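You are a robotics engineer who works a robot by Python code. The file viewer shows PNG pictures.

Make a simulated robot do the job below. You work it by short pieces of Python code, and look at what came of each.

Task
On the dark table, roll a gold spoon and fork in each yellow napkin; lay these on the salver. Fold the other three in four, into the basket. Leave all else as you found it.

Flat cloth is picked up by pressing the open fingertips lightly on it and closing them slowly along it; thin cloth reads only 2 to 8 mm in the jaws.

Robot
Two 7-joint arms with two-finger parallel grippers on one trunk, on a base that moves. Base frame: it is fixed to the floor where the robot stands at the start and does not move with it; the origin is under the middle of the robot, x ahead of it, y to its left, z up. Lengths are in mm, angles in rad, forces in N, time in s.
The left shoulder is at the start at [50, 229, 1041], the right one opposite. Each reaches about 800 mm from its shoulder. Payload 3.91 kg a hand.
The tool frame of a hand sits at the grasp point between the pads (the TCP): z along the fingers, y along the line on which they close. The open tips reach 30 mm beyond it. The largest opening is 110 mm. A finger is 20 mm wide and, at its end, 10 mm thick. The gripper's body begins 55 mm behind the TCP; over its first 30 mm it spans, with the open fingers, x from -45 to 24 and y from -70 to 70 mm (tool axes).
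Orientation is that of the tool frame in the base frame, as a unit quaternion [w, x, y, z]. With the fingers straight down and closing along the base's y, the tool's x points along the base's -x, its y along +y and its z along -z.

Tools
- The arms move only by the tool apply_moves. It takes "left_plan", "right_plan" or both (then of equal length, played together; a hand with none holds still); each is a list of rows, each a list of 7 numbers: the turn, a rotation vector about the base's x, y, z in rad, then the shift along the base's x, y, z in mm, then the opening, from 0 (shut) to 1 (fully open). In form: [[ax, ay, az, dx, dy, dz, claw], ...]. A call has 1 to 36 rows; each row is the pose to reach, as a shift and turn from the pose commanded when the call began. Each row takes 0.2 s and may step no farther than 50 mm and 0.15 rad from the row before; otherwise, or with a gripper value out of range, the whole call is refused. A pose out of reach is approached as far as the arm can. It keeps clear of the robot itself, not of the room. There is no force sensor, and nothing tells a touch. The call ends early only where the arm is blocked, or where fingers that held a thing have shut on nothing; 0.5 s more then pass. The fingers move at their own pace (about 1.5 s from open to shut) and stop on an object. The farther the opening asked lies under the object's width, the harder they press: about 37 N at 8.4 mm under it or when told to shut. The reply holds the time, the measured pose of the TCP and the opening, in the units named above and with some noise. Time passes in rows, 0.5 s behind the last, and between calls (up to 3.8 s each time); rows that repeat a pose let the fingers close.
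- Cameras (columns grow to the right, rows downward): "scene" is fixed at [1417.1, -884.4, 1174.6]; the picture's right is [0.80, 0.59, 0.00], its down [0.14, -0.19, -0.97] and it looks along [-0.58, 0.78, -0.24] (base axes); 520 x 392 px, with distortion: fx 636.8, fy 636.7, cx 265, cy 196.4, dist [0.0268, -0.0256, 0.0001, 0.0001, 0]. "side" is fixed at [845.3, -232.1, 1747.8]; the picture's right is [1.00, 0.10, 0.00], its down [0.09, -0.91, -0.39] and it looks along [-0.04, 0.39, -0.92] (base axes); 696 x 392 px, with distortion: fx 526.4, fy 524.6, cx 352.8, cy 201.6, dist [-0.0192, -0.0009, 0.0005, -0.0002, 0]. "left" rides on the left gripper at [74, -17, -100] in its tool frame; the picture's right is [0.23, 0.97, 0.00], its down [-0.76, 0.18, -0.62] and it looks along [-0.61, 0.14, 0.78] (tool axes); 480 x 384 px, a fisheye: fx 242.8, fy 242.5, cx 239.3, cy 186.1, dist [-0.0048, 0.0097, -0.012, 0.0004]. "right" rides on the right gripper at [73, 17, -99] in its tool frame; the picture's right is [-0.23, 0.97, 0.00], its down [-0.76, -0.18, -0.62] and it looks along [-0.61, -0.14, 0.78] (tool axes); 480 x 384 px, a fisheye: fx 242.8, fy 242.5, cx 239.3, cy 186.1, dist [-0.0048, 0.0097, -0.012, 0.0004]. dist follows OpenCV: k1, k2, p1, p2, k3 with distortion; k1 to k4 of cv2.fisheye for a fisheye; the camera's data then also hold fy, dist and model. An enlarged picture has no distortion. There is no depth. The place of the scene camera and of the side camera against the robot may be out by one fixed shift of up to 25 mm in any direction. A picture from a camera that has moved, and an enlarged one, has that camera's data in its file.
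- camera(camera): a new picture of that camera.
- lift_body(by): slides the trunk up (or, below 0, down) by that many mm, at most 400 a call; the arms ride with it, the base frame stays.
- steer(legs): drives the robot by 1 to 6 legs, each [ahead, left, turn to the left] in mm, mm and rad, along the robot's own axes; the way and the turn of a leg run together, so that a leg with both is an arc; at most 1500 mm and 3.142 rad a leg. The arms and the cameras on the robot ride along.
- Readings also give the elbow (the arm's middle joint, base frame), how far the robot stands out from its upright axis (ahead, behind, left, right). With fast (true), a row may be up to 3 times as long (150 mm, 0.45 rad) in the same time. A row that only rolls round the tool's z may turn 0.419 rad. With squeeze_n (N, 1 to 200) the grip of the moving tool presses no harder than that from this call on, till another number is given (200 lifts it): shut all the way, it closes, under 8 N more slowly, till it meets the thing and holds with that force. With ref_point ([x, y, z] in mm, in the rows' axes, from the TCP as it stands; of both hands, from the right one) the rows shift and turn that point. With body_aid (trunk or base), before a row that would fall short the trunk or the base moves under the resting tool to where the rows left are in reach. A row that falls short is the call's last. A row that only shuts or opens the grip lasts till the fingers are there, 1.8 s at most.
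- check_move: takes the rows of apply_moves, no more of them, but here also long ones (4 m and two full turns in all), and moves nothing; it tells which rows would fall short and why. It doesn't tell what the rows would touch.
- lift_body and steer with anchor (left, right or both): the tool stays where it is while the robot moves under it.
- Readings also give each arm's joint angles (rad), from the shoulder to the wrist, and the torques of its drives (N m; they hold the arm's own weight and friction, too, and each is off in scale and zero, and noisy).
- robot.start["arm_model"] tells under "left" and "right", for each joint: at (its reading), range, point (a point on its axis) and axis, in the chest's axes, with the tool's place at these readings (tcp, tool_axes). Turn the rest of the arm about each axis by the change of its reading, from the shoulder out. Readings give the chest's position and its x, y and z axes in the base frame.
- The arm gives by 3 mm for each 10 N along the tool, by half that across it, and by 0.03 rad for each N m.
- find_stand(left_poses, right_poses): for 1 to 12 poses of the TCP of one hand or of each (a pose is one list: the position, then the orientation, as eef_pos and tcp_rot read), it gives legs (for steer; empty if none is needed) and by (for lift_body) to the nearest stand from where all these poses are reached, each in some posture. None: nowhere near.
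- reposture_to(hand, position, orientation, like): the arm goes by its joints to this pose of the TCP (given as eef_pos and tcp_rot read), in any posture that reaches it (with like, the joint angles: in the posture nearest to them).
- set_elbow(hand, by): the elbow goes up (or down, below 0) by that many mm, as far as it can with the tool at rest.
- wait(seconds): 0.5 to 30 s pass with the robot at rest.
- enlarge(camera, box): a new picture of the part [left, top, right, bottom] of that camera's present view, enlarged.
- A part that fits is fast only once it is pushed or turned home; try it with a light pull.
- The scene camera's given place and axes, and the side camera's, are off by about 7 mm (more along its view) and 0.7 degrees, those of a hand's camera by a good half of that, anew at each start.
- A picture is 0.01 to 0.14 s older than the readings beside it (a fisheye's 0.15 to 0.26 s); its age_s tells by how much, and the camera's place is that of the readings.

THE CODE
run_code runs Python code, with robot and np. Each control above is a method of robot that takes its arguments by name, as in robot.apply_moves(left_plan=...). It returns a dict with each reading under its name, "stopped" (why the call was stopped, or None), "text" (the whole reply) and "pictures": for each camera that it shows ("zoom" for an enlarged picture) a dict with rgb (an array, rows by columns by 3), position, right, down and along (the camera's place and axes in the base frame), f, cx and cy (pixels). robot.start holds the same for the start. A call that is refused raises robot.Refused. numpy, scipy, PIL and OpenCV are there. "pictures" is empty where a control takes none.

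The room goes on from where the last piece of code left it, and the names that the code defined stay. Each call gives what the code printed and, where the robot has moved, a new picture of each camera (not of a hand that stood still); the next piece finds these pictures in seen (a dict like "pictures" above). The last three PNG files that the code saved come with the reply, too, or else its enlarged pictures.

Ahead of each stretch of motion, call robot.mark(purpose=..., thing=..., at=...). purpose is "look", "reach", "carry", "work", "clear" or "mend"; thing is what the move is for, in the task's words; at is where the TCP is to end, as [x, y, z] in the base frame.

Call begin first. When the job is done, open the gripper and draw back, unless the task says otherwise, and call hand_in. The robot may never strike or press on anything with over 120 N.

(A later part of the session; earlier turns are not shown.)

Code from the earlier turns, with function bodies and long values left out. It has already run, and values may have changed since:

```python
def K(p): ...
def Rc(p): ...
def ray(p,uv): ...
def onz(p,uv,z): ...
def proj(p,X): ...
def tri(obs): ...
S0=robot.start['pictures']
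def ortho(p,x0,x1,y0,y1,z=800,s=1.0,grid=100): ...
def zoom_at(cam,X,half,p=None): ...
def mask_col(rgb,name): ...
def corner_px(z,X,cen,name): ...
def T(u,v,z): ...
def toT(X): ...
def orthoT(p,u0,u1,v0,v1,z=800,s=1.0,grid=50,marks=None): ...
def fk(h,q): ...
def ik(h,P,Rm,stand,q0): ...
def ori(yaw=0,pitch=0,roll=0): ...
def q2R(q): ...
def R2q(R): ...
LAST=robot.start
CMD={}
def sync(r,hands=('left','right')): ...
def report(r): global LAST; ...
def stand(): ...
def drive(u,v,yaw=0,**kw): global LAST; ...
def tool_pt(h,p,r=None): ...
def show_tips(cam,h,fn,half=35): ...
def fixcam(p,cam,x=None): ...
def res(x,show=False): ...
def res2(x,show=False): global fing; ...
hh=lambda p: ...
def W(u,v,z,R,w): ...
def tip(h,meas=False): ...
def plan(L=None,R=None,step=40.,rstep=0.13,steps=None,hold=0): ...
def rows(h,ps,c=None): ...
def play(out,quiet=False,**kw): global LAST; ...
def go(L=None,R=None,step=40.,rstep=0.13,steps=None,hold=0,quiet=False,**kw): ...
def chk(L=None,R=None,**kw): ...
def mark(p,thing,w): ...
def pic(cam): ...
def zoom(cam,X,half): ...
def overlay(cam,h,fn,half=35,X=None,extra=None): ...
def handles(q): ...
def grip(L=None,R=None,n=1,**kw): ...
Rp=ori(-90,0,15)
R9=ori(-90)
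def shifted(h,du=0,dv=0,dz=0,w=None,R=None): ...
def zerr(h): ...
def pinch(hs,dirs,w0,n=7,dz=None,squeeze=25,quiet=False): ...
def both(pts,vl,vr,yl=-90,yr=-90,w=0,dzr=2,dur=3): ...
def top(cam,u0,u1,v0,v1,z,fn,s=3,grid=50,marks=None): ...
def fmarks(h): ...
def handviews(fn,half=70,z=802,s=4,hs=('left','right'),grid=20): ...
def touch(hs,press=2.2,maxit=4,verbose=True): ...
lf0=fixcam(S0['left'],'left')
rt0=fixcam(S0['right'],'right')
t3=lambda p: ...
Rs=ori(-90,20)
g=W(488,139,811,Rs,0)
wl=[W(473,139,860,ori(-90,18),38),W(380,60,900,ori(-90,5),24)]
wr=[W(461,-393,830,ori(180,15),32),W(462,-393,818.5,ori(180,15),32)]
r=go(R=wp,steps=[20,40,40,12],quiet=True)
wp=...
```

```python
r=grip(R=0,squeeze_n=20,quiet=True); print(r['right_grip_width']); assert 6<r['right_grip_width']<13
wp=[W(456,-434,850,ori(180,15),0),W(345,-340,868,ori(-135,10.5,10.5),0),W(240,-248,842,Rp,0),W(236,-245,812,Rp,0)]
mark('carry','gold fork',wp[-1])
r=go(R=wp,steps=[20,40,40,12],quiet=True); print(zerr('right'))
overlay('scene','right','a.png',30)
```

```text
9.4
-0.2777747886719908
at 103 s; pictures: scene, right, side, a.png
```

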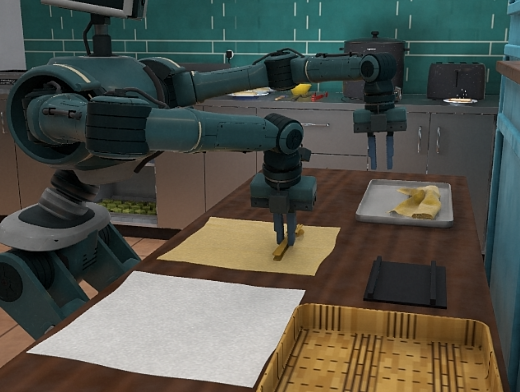

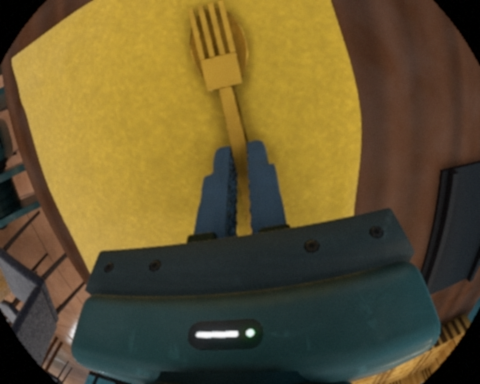

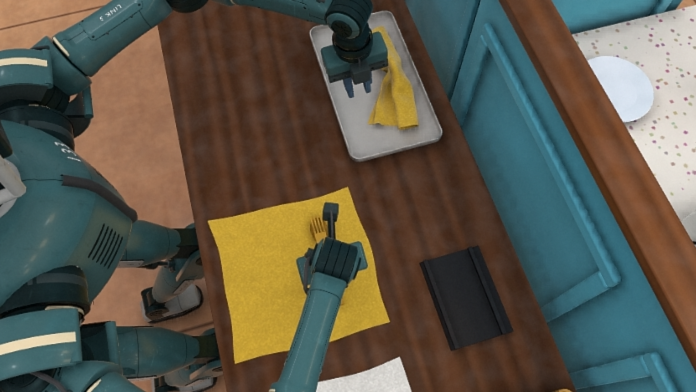

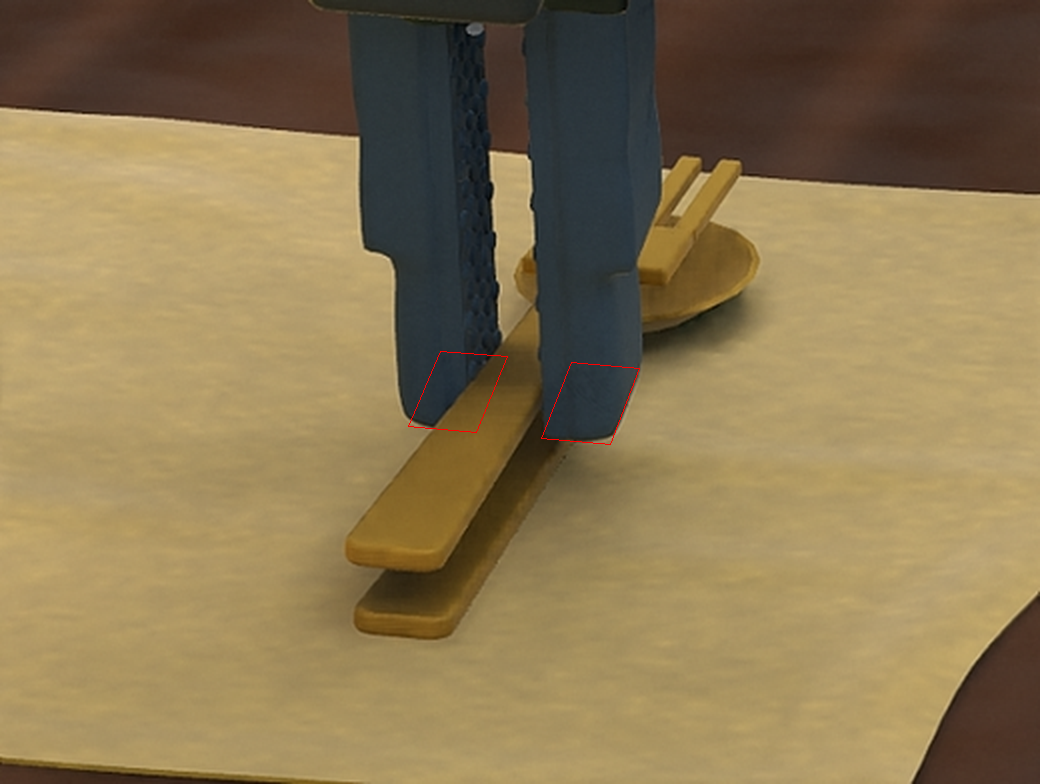

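```python
g=W(237.2,-245,810.5,Rp,0); go(R=[g],step=10,quiet=True)
mark('clear','gold fork',g)
grip(R=24,quiet=True)
wr=[W(239,-250,842,Rp,24),W(290,-330,845,ori(-150,0,5),23),W(310,-357,813,ori(180),23)]
wl=[W(365,25,890,ori(-75,4),23),W(325,-85,850,ori(-20),23),W(310,-108,812,ori(0),23)]
mark('reach','yellow napkin',wr[-1])
r=go(R=wr,L=wl,steps=[25,35,20])
overlay('scene','right','a.png',50,X=T(280,-260,820)); handviews('c.png',z=804,half=50,s=5)
```

```text
t=107.9 stopped=None
 left: T=[ 309.9 -107.9  841.7] err=[-0.1  0.1 -0.3] rerr=0.002 w=23.5 q=[ 1.66  0.13 -1.75  1.16  1.72 -1.45  1.02]
 right: T=[ 309.8 -356.8  842.7] err=[-0.2  0.2 -0.3] rerr=0.006 w=24.3 q=[ 1.78  0.71 -1.93  1.45 -1.38  1.38  0.69]
at 108 s; pictures: scene, right, left, side, a.png, c.png
```

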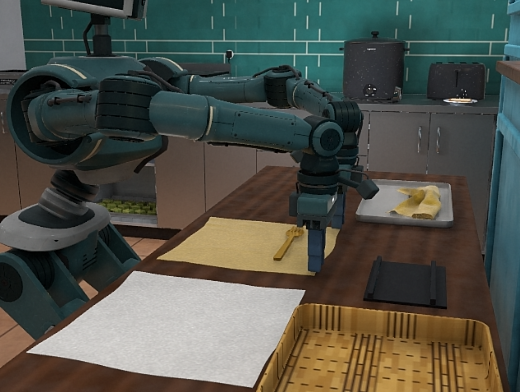

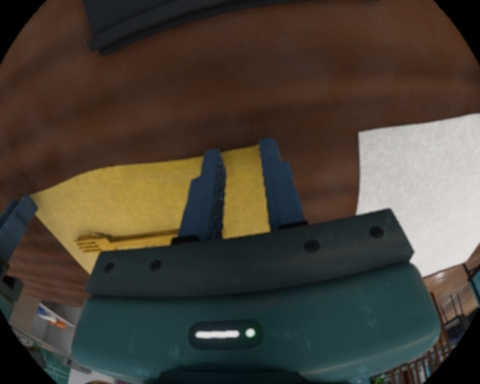

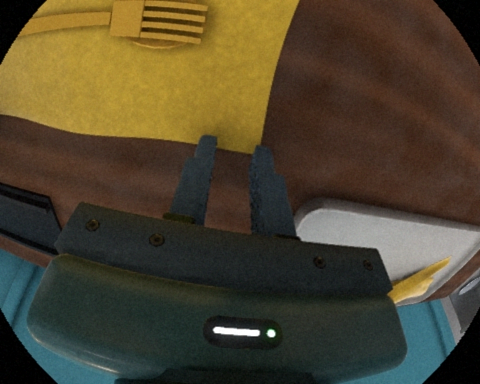

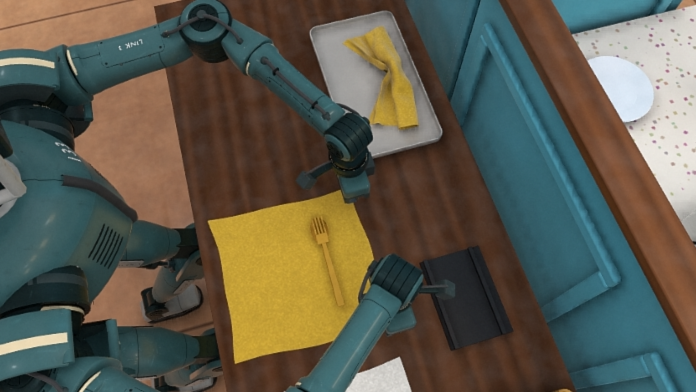

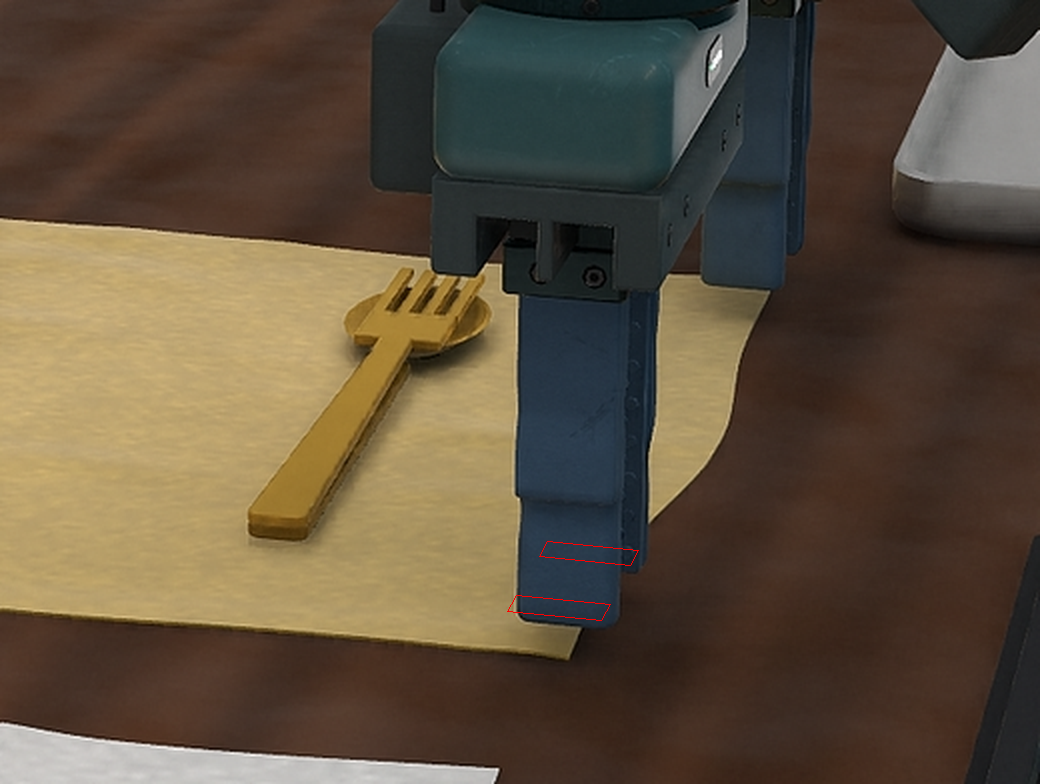

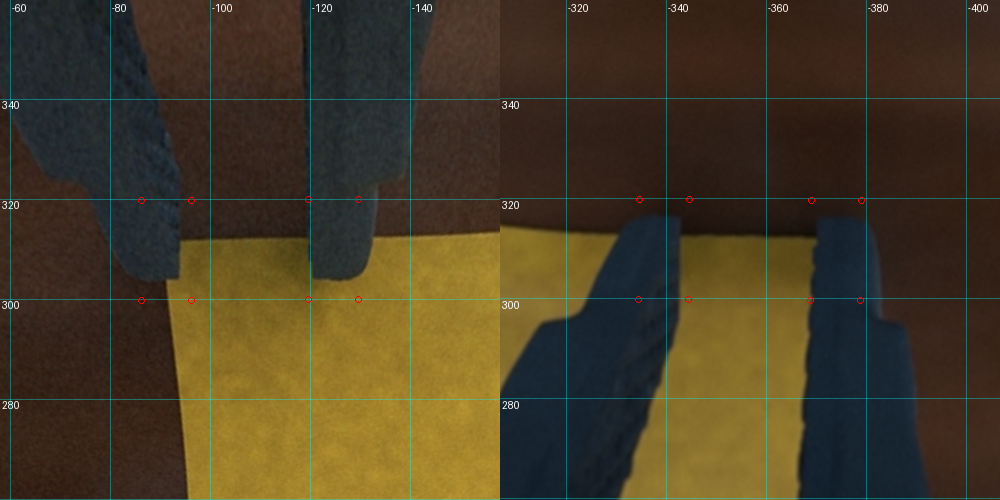

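```python
go(L=[W(309,-110,801.5,ori(0),23)],R=[W(309.5,-359,803,ori(180),23)],step=8,quiet=True)
touch(['left','right'])
mark('work','yellow napkin',W(205,-350,815,ori(180,45),0))
r=pinch(['left','right'],{'left':(0,-.8),'right':(0,.8)},23,n=4)
overlay('scene','right','a.png',40,X=T(290,-300,820)); handviews('c.png',z=804,half=50,s=5)
```

```text
zerr {'left': 2.0, 'right': 2.7} {'left': 803.5, 'right': 805.7}
t=110.9 stopped=None
 left: T=[ 309.2 -117.7  833.5] err=[ 0.2 -0.1  2. ] rerr=0.007 w=1.8 q=[ 1.65  0.09 -1.78  1.14  1.72 -1.42  1.03]
 right: T=[ 308.7 -350.9  835.4] err=[-0.8  0.5  2.4] rerr=0.005 w=1.8 q=[ 1.76  0.7  -1.93  1.46 -1.4   1.36  0.71]
at 111 s; pictures: scene, right, left, side, a.png, c.png
```

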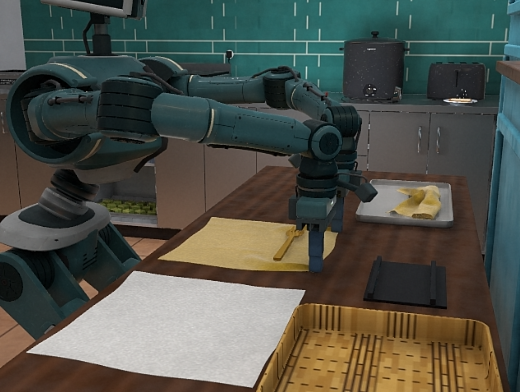

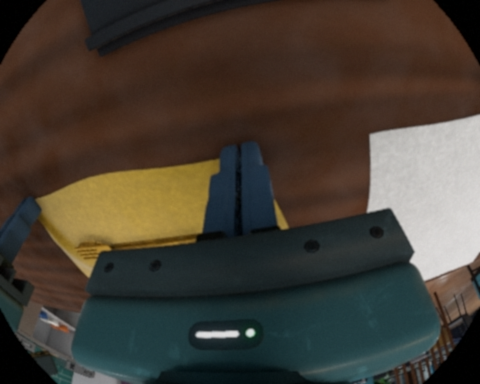

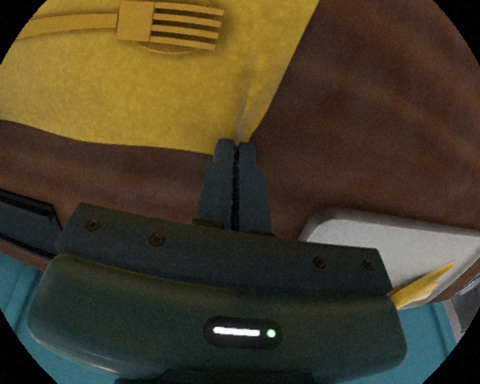

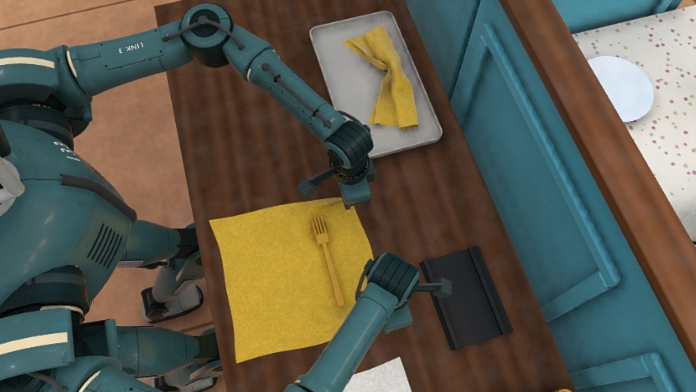

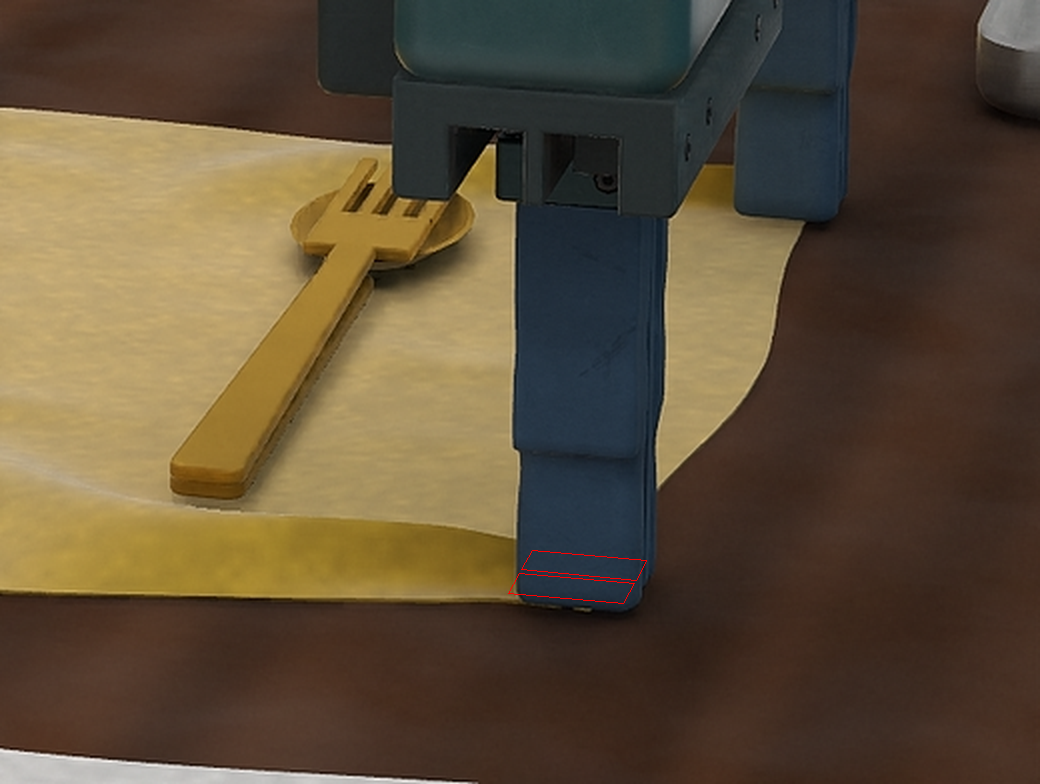

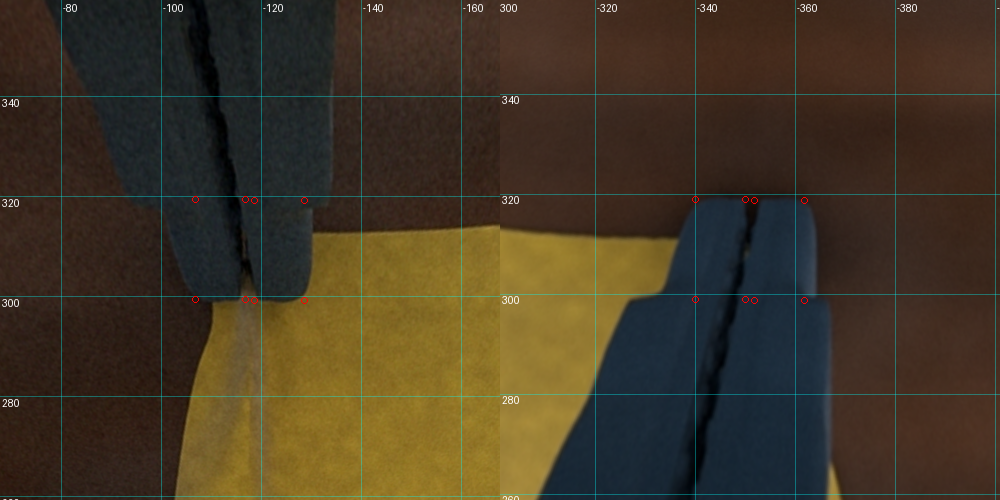

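```python
a=both([(302,830,12),(265,852,30),(220,822,45)],-118,-351,yl=0,yr=180,dur=1)
chk(**a)
r=go(**a,step=16)
overlay('scene','right','a.png',45,X=T(240,-290,820)); top('side',130,330,-400,-60,812,'b.png'); overlay('left','left','c.png',120)
```

```text
7 rows: every row is in reach
t=113.2 stopped=None
 left: T=[ 199.5 -118.2  843.3] err=[ 0.7 -0.2  0.1] rerr=0.004 w=1.8 q=[ 1.86  0.13 -2.03  2.09  0.88 -1.43  2.14]
 right: T=[ 198.9 -350.3  845.8] err=[-0.8  0.7  0.6] rerr=0.001 w=1.8 q=[ 1.78  1.18 -2.07  2.45 -2.58  1.18  1.54]
at 113 s; pictures: scene, right, left, side, a.png, b.png, c.png
```

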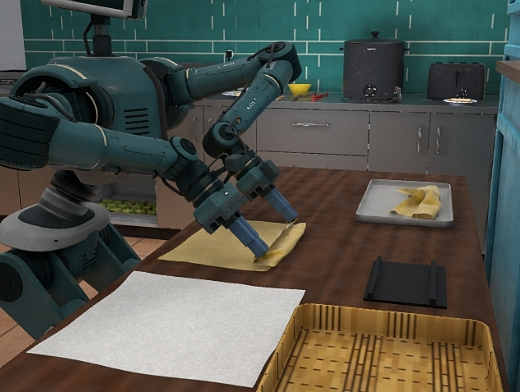

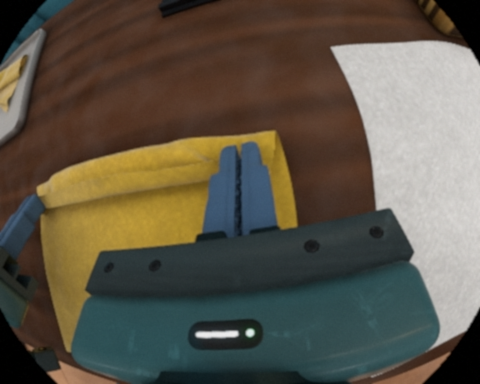

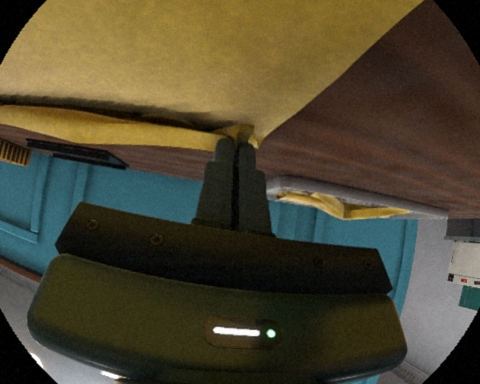

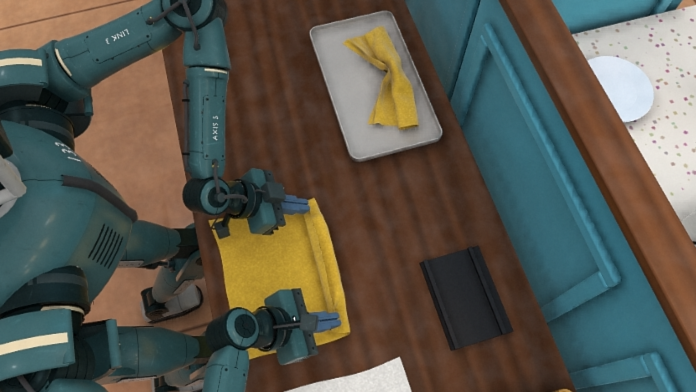

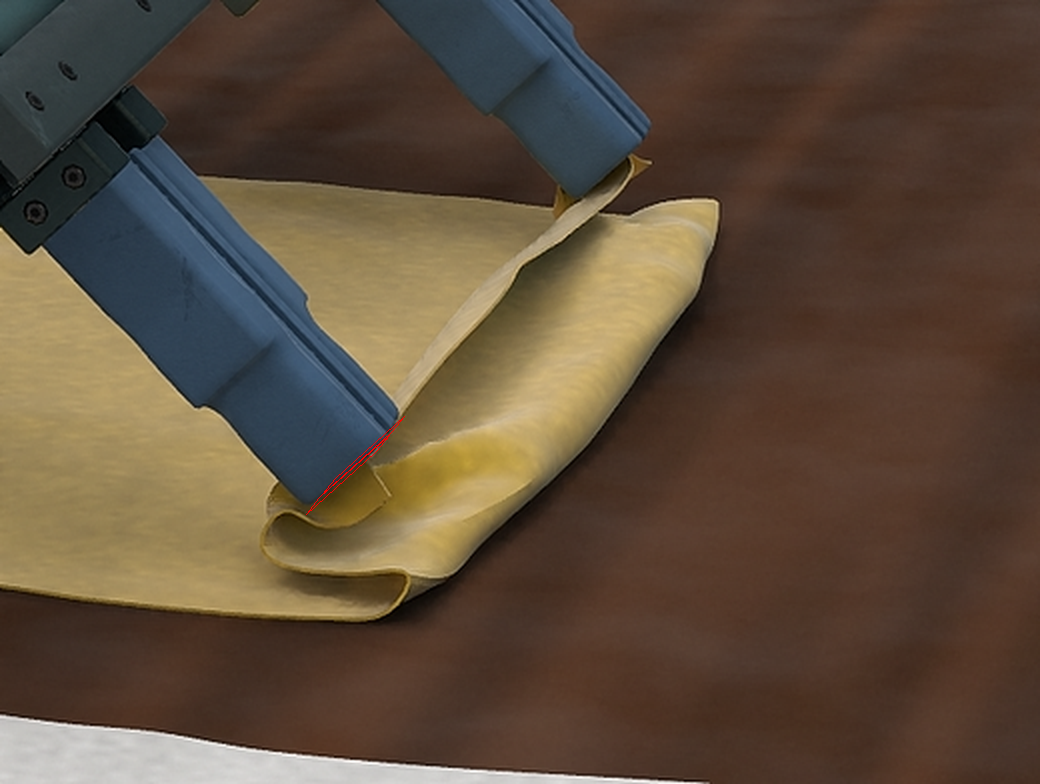

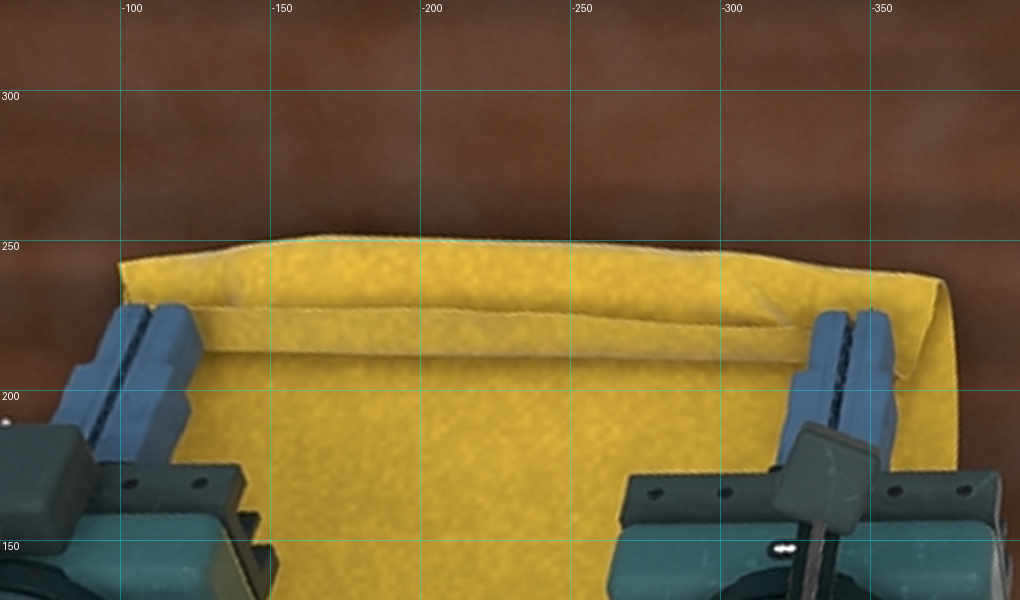

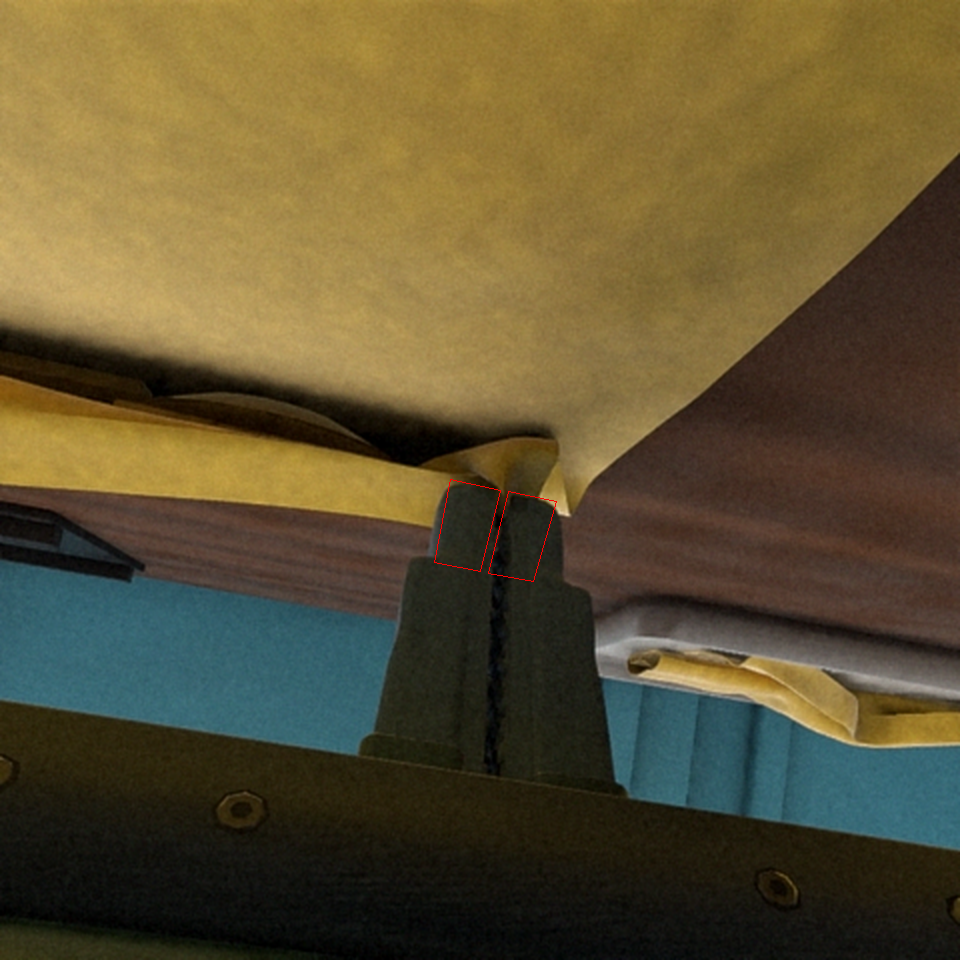

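```python
a=both([(217,818,45)],-118,-351,yl=0,yr=180,dur=1); go(**a,step=8,quiet=True)
mark('clear','yellow napkin',a['R'][-1])
grip(L=20,R=20,quiet=True)
wl=[W(195,-118,836,ori(0,42),22),W(110,-116,855,ori(-45,15),22),W(47,-116,815,ori(-90),22)]
wr=[W(196,-351,838,ori(180,42),22),W(110,-345,855,ori(-135,15),22),W(47,-340,816,ori(-90),22)]
chk(L=wl,R=wr)
mark('reach','yellow napkin',wr[-1])
r=go(L=wl,R=wr,steps=[15,35,25])
overlay('scene','right','a.png',45,X=T(220,-290,820)); top('side',0,330,-400,-60,812,'b.png',s=2.6); handviews('c.png',z=804,half=50,s=5)
```

```text
15 rows: right hand would fall short: row 1, 2, 3, 4, 5, 6, 7, 10, 11, 12, 13, 14, 15 (row 1: joint 4 at its end (1 is at the shoulder); short by 7.0 mm and 0.017 rad; the last pose is in reach with the trunk moved by 50.0 mm; with body_aid the robot looks for a place from which the rows are in reach)
t=115.9 stopped=None
 left: T=[ 164.8 -117.   864. ] err=[117.8  -1.   19. ] rerr=1.575 w=22.7 q=[ 1.9   0.17 -1.94  2.18  1.04 -1.42  2.  ]
 right: T=[ 177.2 -350.4  860.4] err=[130.2 -10.4  14.4] rerr=1.699 w=22.7 q=[ 1.86  1.22 -2.07  2.51 -2.45  1.22  1.5 ]
at 116 s; pictures: scene, right, left, side, a.png, b.png, c.png
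```

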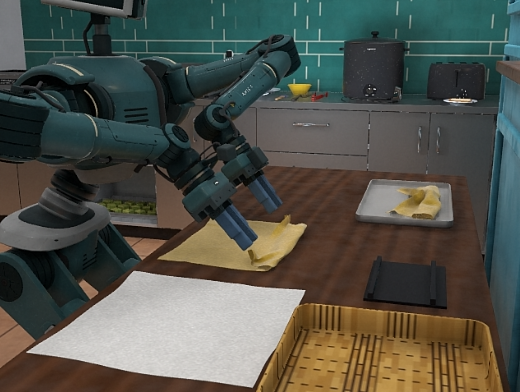

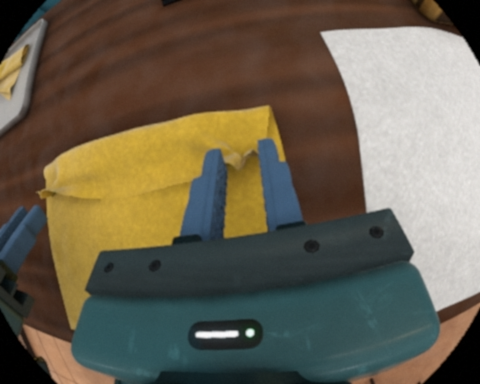

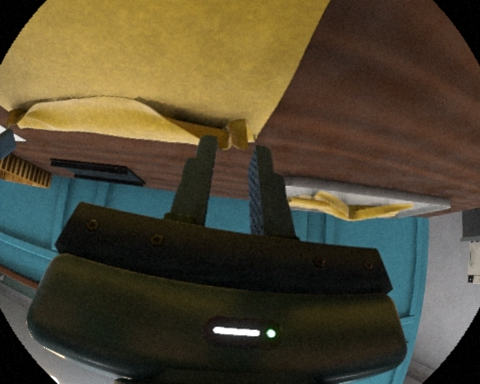

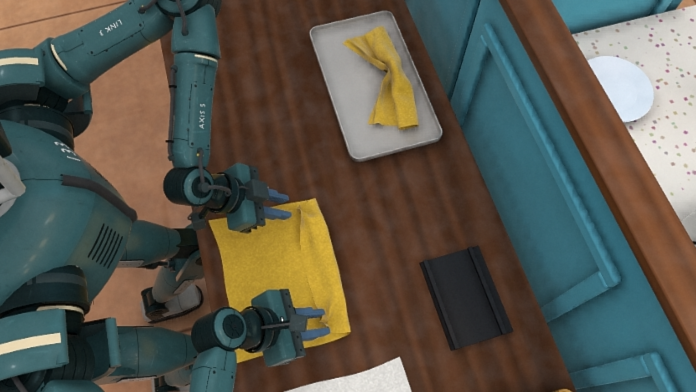

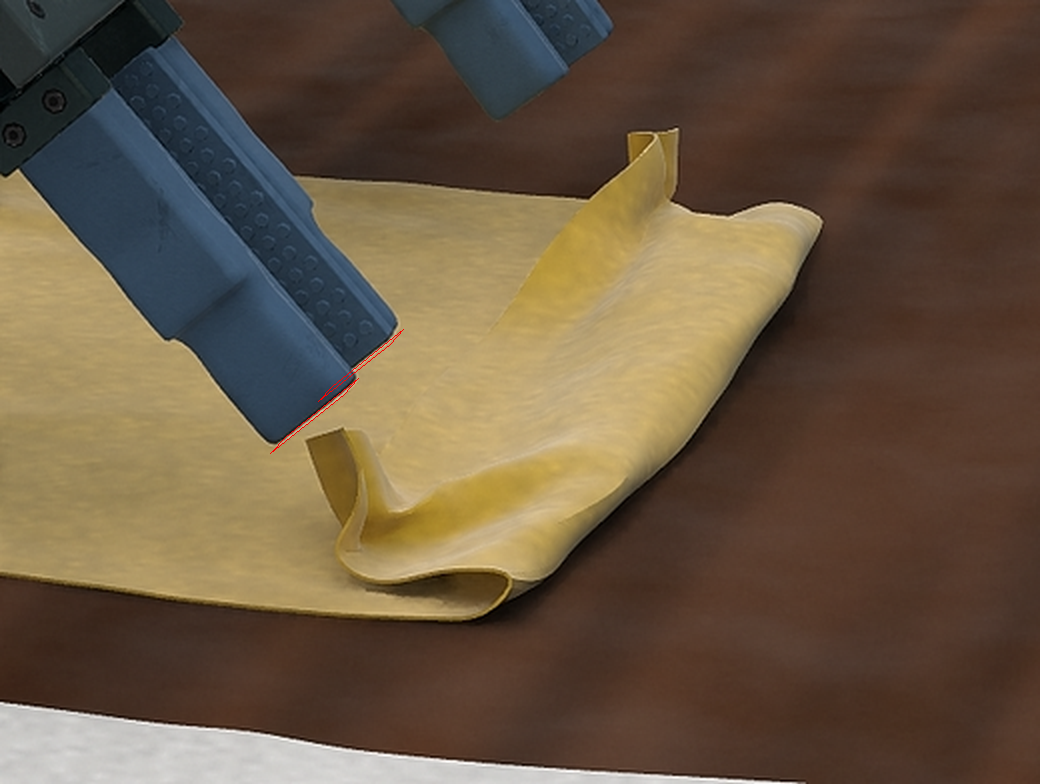

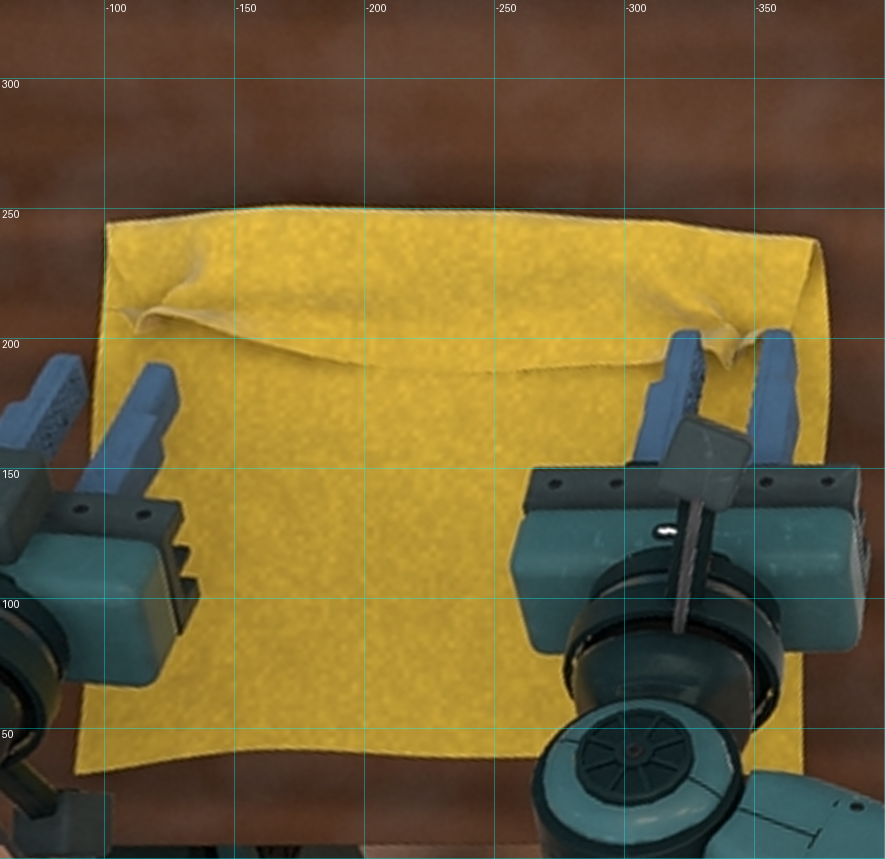

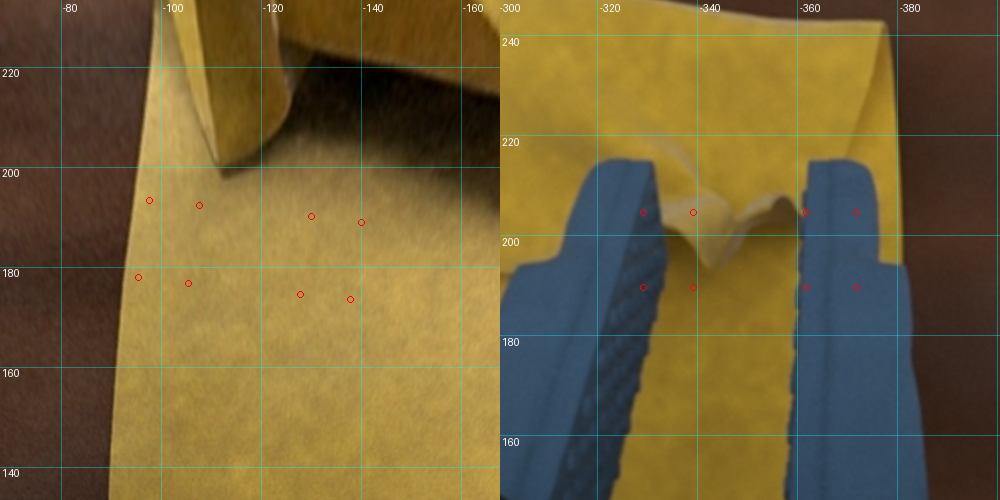

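```python
print(LAST['text'][:400])
def play(out,quiet=False,**kw):
    global LAST
    n=len(next(iter(out.values()))); k=int(np.ceil(n/36)); b=np.linspace(0,n,k+1).round().astype(int)
    for i in range(k):
        a={h+'_plan':rows(h,ps[b[i]:b[i+1]]) for h,ps in out.items()}
        r=robot.apply_moves(**a,**kw); LAST=r
        for h,ps in out.items(): CMD[h]=list(ps[b[i+1]-1])
        far=max(np.linalg.norm(np.array(r[h+'_eef_pos'])-CMD[h][0]) for h in out)
        if r['stopped'] or far>12:
            print('ENDED EARLY',r['stopped'],r['text'][:300]); report(r); sync(r,list(out)); raise RuntimeError('stopped')
    if not quiet: report(r)
    return r
def safe(L=None,R=None,**kw):
    out=plan(L,R,**{k:v for k,v in kw.items() if k in('step','rstep','steps','hold')}); n=len(next(iter(out.values()))); idx=np.unique(np.linspace(0,n-1,min(n,36)).round().astype(int))
    r=robot.check_move(**{h+'_plan':rows(h,[ps[i] for i in idx]) for h,ps in out.items()})
    if 'every row is in reach' not in r['text']: raise RuntimeError(r['text'])
    return go(L,R,**kw)
def body(by,**kw):
    r=robot.lift_body(by=float(by),**kw); sync(r); report(r); return r
mark('reach','yellow napkin',wr[-1])
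body(80)
wl=[W(110,-116,880,ori(-45,15),22),W(47,-116,815,ori(-90),22)]
wr=[W(120,-345,880,ori(-135,15),22),W(47,-340,816,ori(-90),22)]
r=safe(L=wl,R=wr,steps=[35,25])
handviews('c.png',z=804,half=50,s=5)
```

```text
time: 115.9
left_eef_pos: [668.2, 139.0, 864.0]
left_tcp_rot: [0.323, -0.122, 0.936, 0.067]
left_grip_width: 22.7
left_joint angles: [1.902, 0.169, -1.937, 2.178, 1.038, -1.415, 2.002]
left_joint torques: [9.05, 3.22, 2.94, -0.62, -0.54, -0.11, -0.16]
left_elbow: [531.0, 372.9, 1136.0]
right_eef_pos: [765.7, -73.4, 860.4]
right_tcp_rot: [-0.065, 0.918, 0.175, 0.351]
right_grip_width: 22.7
right_jo
t=117.4 stopped=None
 left: T=[ 164.8 -117.4  943.3] err=[0. 0. 0.] rerr=0.000 w=22.7 q=[ 1.91  0.16 -1.94  2.18  1.04 -1.41  2.01]
 right: T=[ 177.5 -350.9  939.1] err=[0. 0. 0.] rerr=0.000 w=22.7 q=[ 1.86  1.22 -2.08  2.51 -2.45  1.22  1.5 ]
t=120.7 stopped=None
 left: T=[  46.7 -115.3  845.6] err=[-0.3  0.7  0.6] rerr=0.008 w=22.7 q=[ 1.75  0.13 -2.02  2.13  1.5  -1.12  0.41]
 right: T=[  47.2 -339.7  846.4] err=[0.2 0.3 0.4] rerr=0.008 w=22.7 q=[ 1.76  1.12 -2.17  2.48 -1.86  1.25 -0.2 ]
at 121 s; pictures: scene, right, left, side, c.png
```

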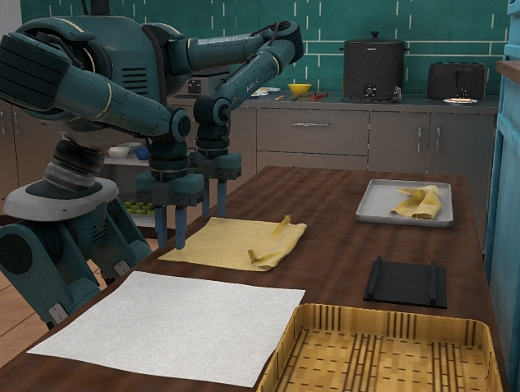

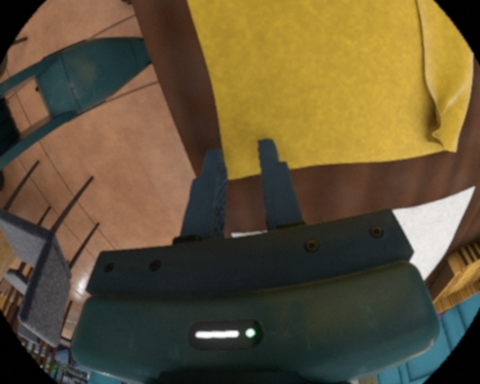

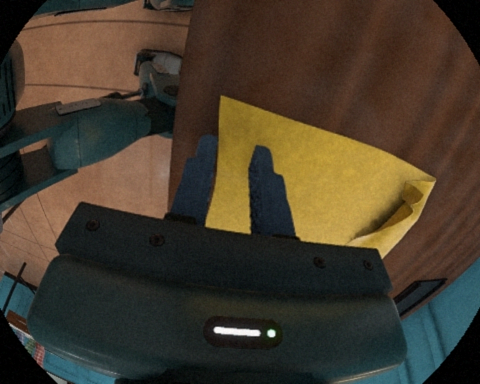

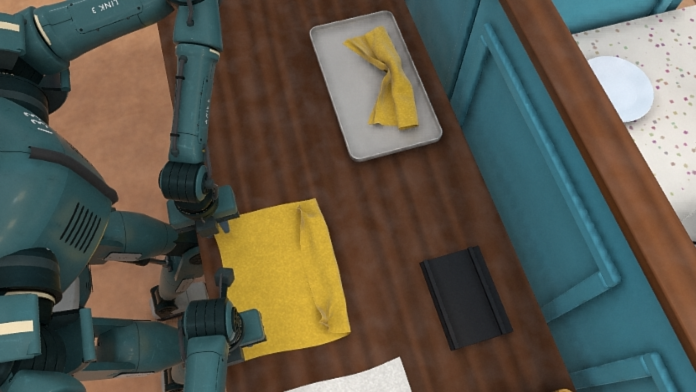

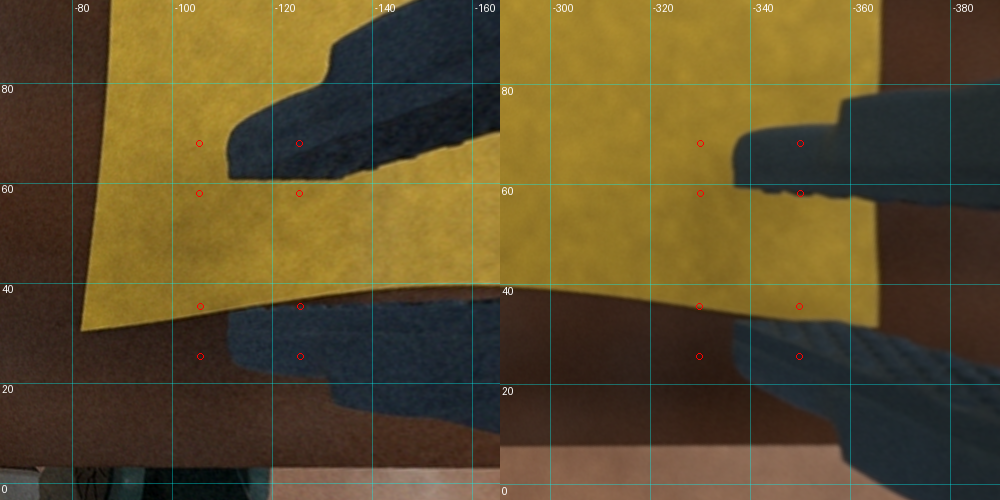

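```python
go(L=[W(46.5,-114,801,R9,19)],R=[W(45,-342,801,R9,19)],step=8,quiet=True)
touch(['left','right'])
mark('work','yellow napkin',W(335,-342,815,R9,0))
r=pinch(['left','right'],{'left':(.8,0),'right':(.8,0)},19,n=4)
overlay('scene','right','a.png',30,X=T(55,-320,810)); handviews('c.png',z=804,half=50,s=5)
```

```text
zerr {'left': 1.5, 'right': 0.9} {'left': 802.5, 'right': 801.9}
zerr {'left': 2.2, 'right': 2.0} {'left': 802.5, 'right': 801.7}
t=124.3 stopped=None
 left: T=[  51.9 -114.5  832.6] err=[-0.6 -0.5  2.3] rerr=0.006 w=0.0 q=[ 1.72  0.13 -2.04  2.11  1.46 -1.1   0.4 ]
 right: T=[  50.9 -341.5  831.8] err=[-0.1  0.5  2.1] rerr=0.004 w=1.3 q=[ 1.72  1.11 -2.18  2.45 -1.91  1.22 -0.2 ]
at 124 s; pictures: scene, right, left, side, a.png, c.png
```

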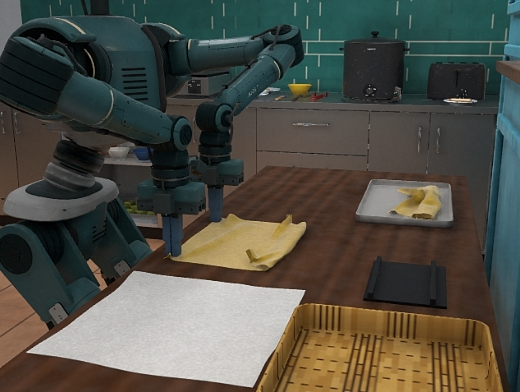

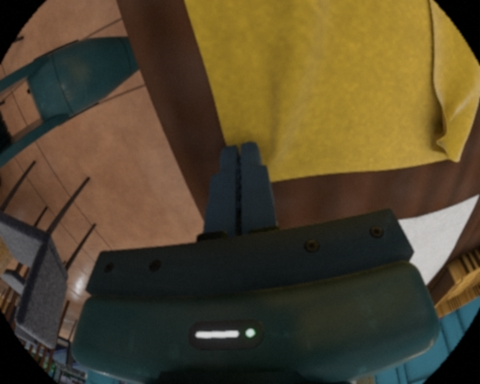

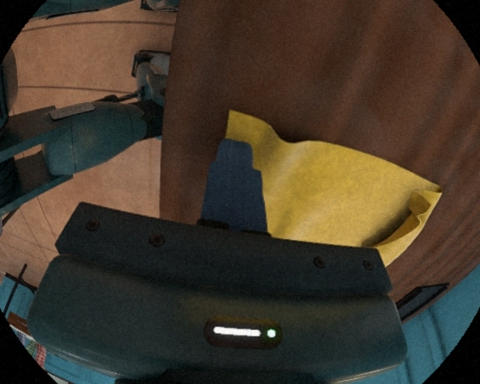

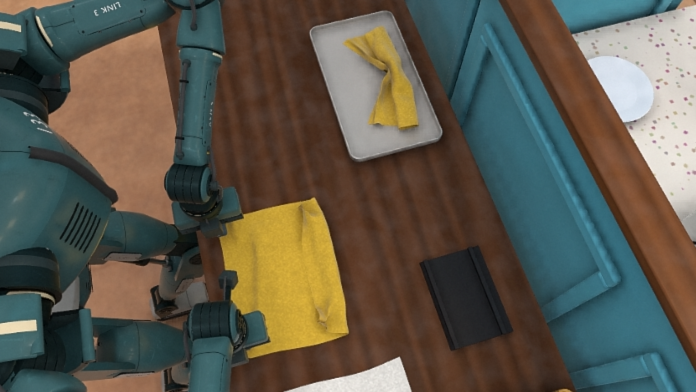

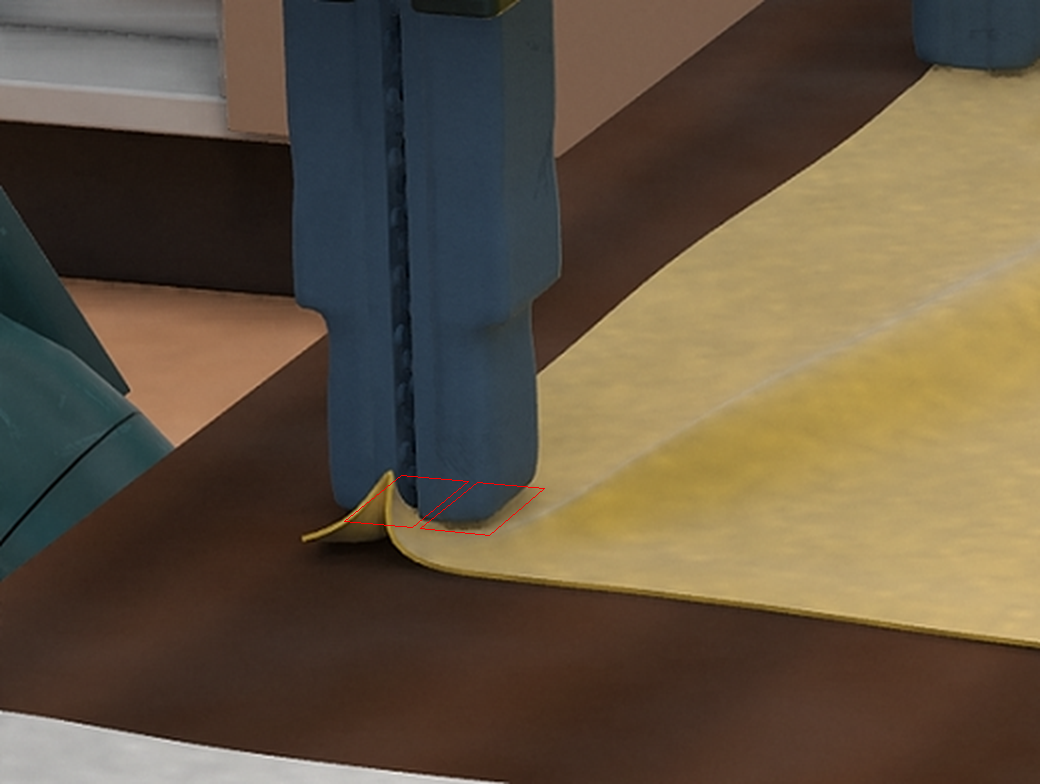

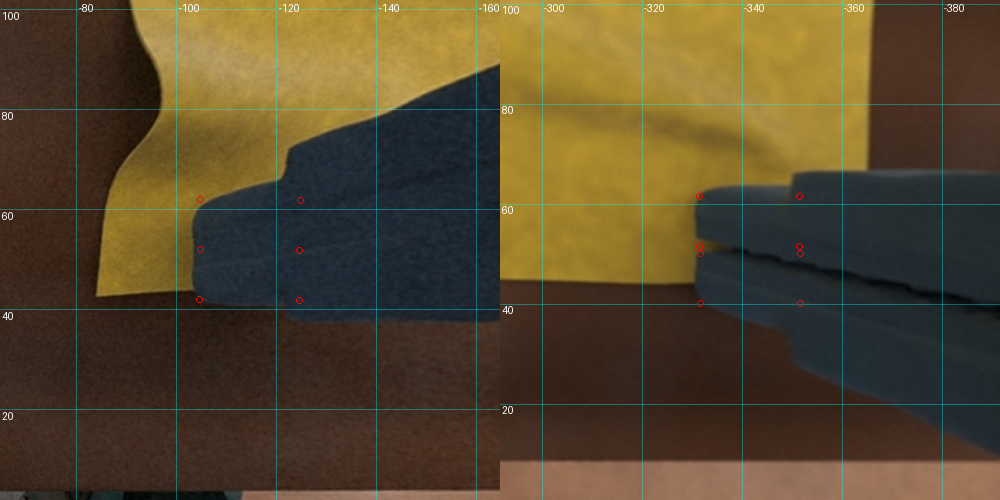

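```python
mark('mend','yellow napkin',W(60,-342,802,R9,26))
go(L=[W(54,-114,812,R9,14),W(58,-114,814,R9,28)],R=[W(53,-342,812,R9,14),W(58,-342,814,R9,28)],steps=[8,8])
handviews('c.png',z=803,half=50,s=5)
```

```text
t=125.4 stopped=None
 left: T=[  58.4 -114.1  844.8] err=[ 0.4 -0.1  0.8] rerr=0.003 w=28.2 q=[ 1.74  0.15 -2.02  2.1   1.51 -1.13  0.36]
 right: T=[  58.1 -342.3  845.3] err=[ 0.1 -0.3  1.3] rerr=0.005 w=28.3 q=[ 1.75  1.12 -2.15  2.44 -1.85  1.25 -0.23]
at 125 s; pictures: scene, right, left, side, c.png
```

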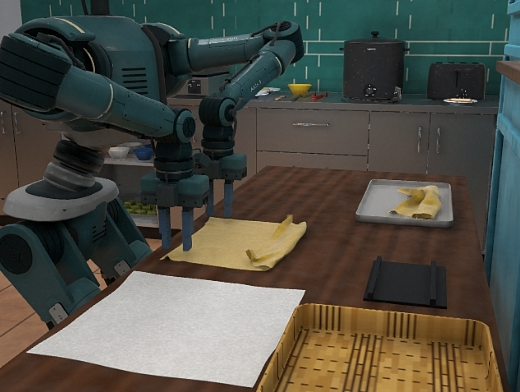

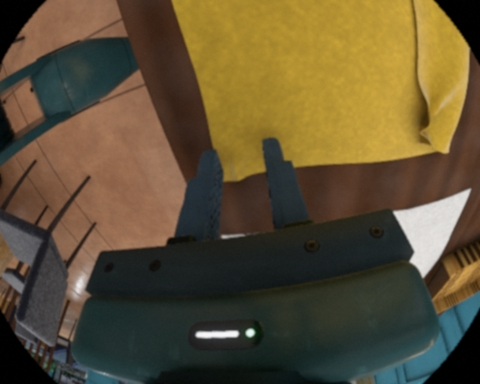

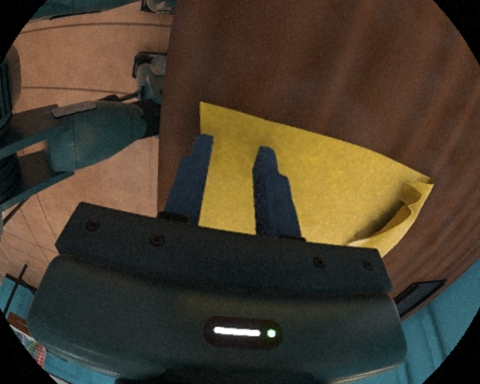

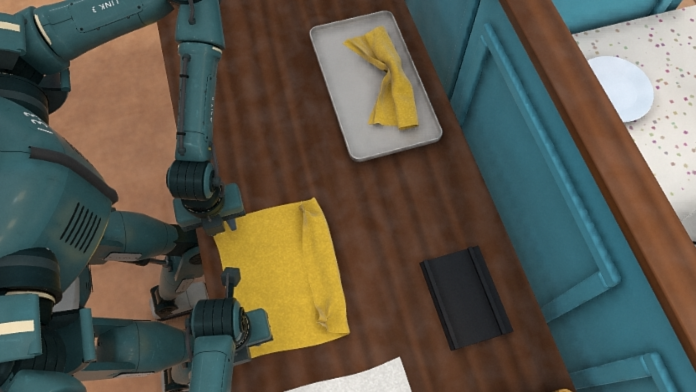

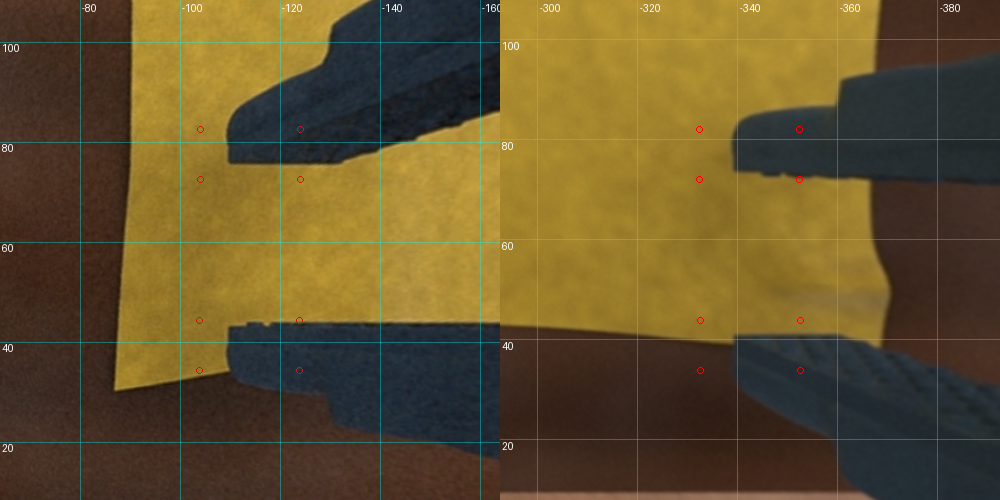

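```python
go(L=[W(55,-114,800.2,R9,28)],R=[W(59,-342,799.6,R9,28)],step=8,quiet=True)
touch(['left','right'])
mark('work','yellow napkin',W(335,-342,815,R9,0))
r=pinch(['left','right'],{'left':(.6,0),'right':(.6,0)},28,n=5)
assert min(r['left_grip_width'],r['right_grip_width'])>1.5
pts=[(72,830,0),(128,897,0),(210,922,0),(290,885,0),(328,820,0)]
a=dict(L=[W(u,-115,z,R9,0) for u,z,p in pts],R=[W(u+2-2*(u>200),-343,z+1,R9,0) for u,z,p in pts])
r=safe(**a,steps=[18,30,30,28,20])
overlay('scene','right','a.png',50,X=T(260,-300,820)); top('side',130,380,-400,-60,812,'b.png')
```

```text
zerr {'left': 2.3, 'right': 2.3} {'left': 802.5, 'right': 801.9}
t=128.5 stopped=None
 left: T=[  62.5 -114.6  832.7] err=[ 0.3 -0.6  2.5] rerr=0.003 w=1.8 q=[ 1.72  0.14 -2.04  2.08  1.48 -1.11  0.35]
 right: T=[  66.1 -341.3  831.9] err=[-0.1  0.7  2.3] rerr=0.003 w=1.9 q=[ 1.71  1.09 -2.16  2.4  -1.88  1.22 -0.23]
t=132.1 stopped=None
 left: T=[ 328.6 -114.1  850.5] err=[0.6 0.9 0.5] rerr=0.003 w=1.8 q=[ 1.59  0.02 -1.93  0.98  1.79 -1.28 -0.64]
 right: T=[ 328.2 -342.   851.1] err=[0.2 1.  0.1] rerr=0.006 w=1.9 q=[ 1.64  0.61 -1.96  1.31 -1.42  1.25 -0.9 ]
at 132 s; pictures: scene, right, left, side, a.png, b.png
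```

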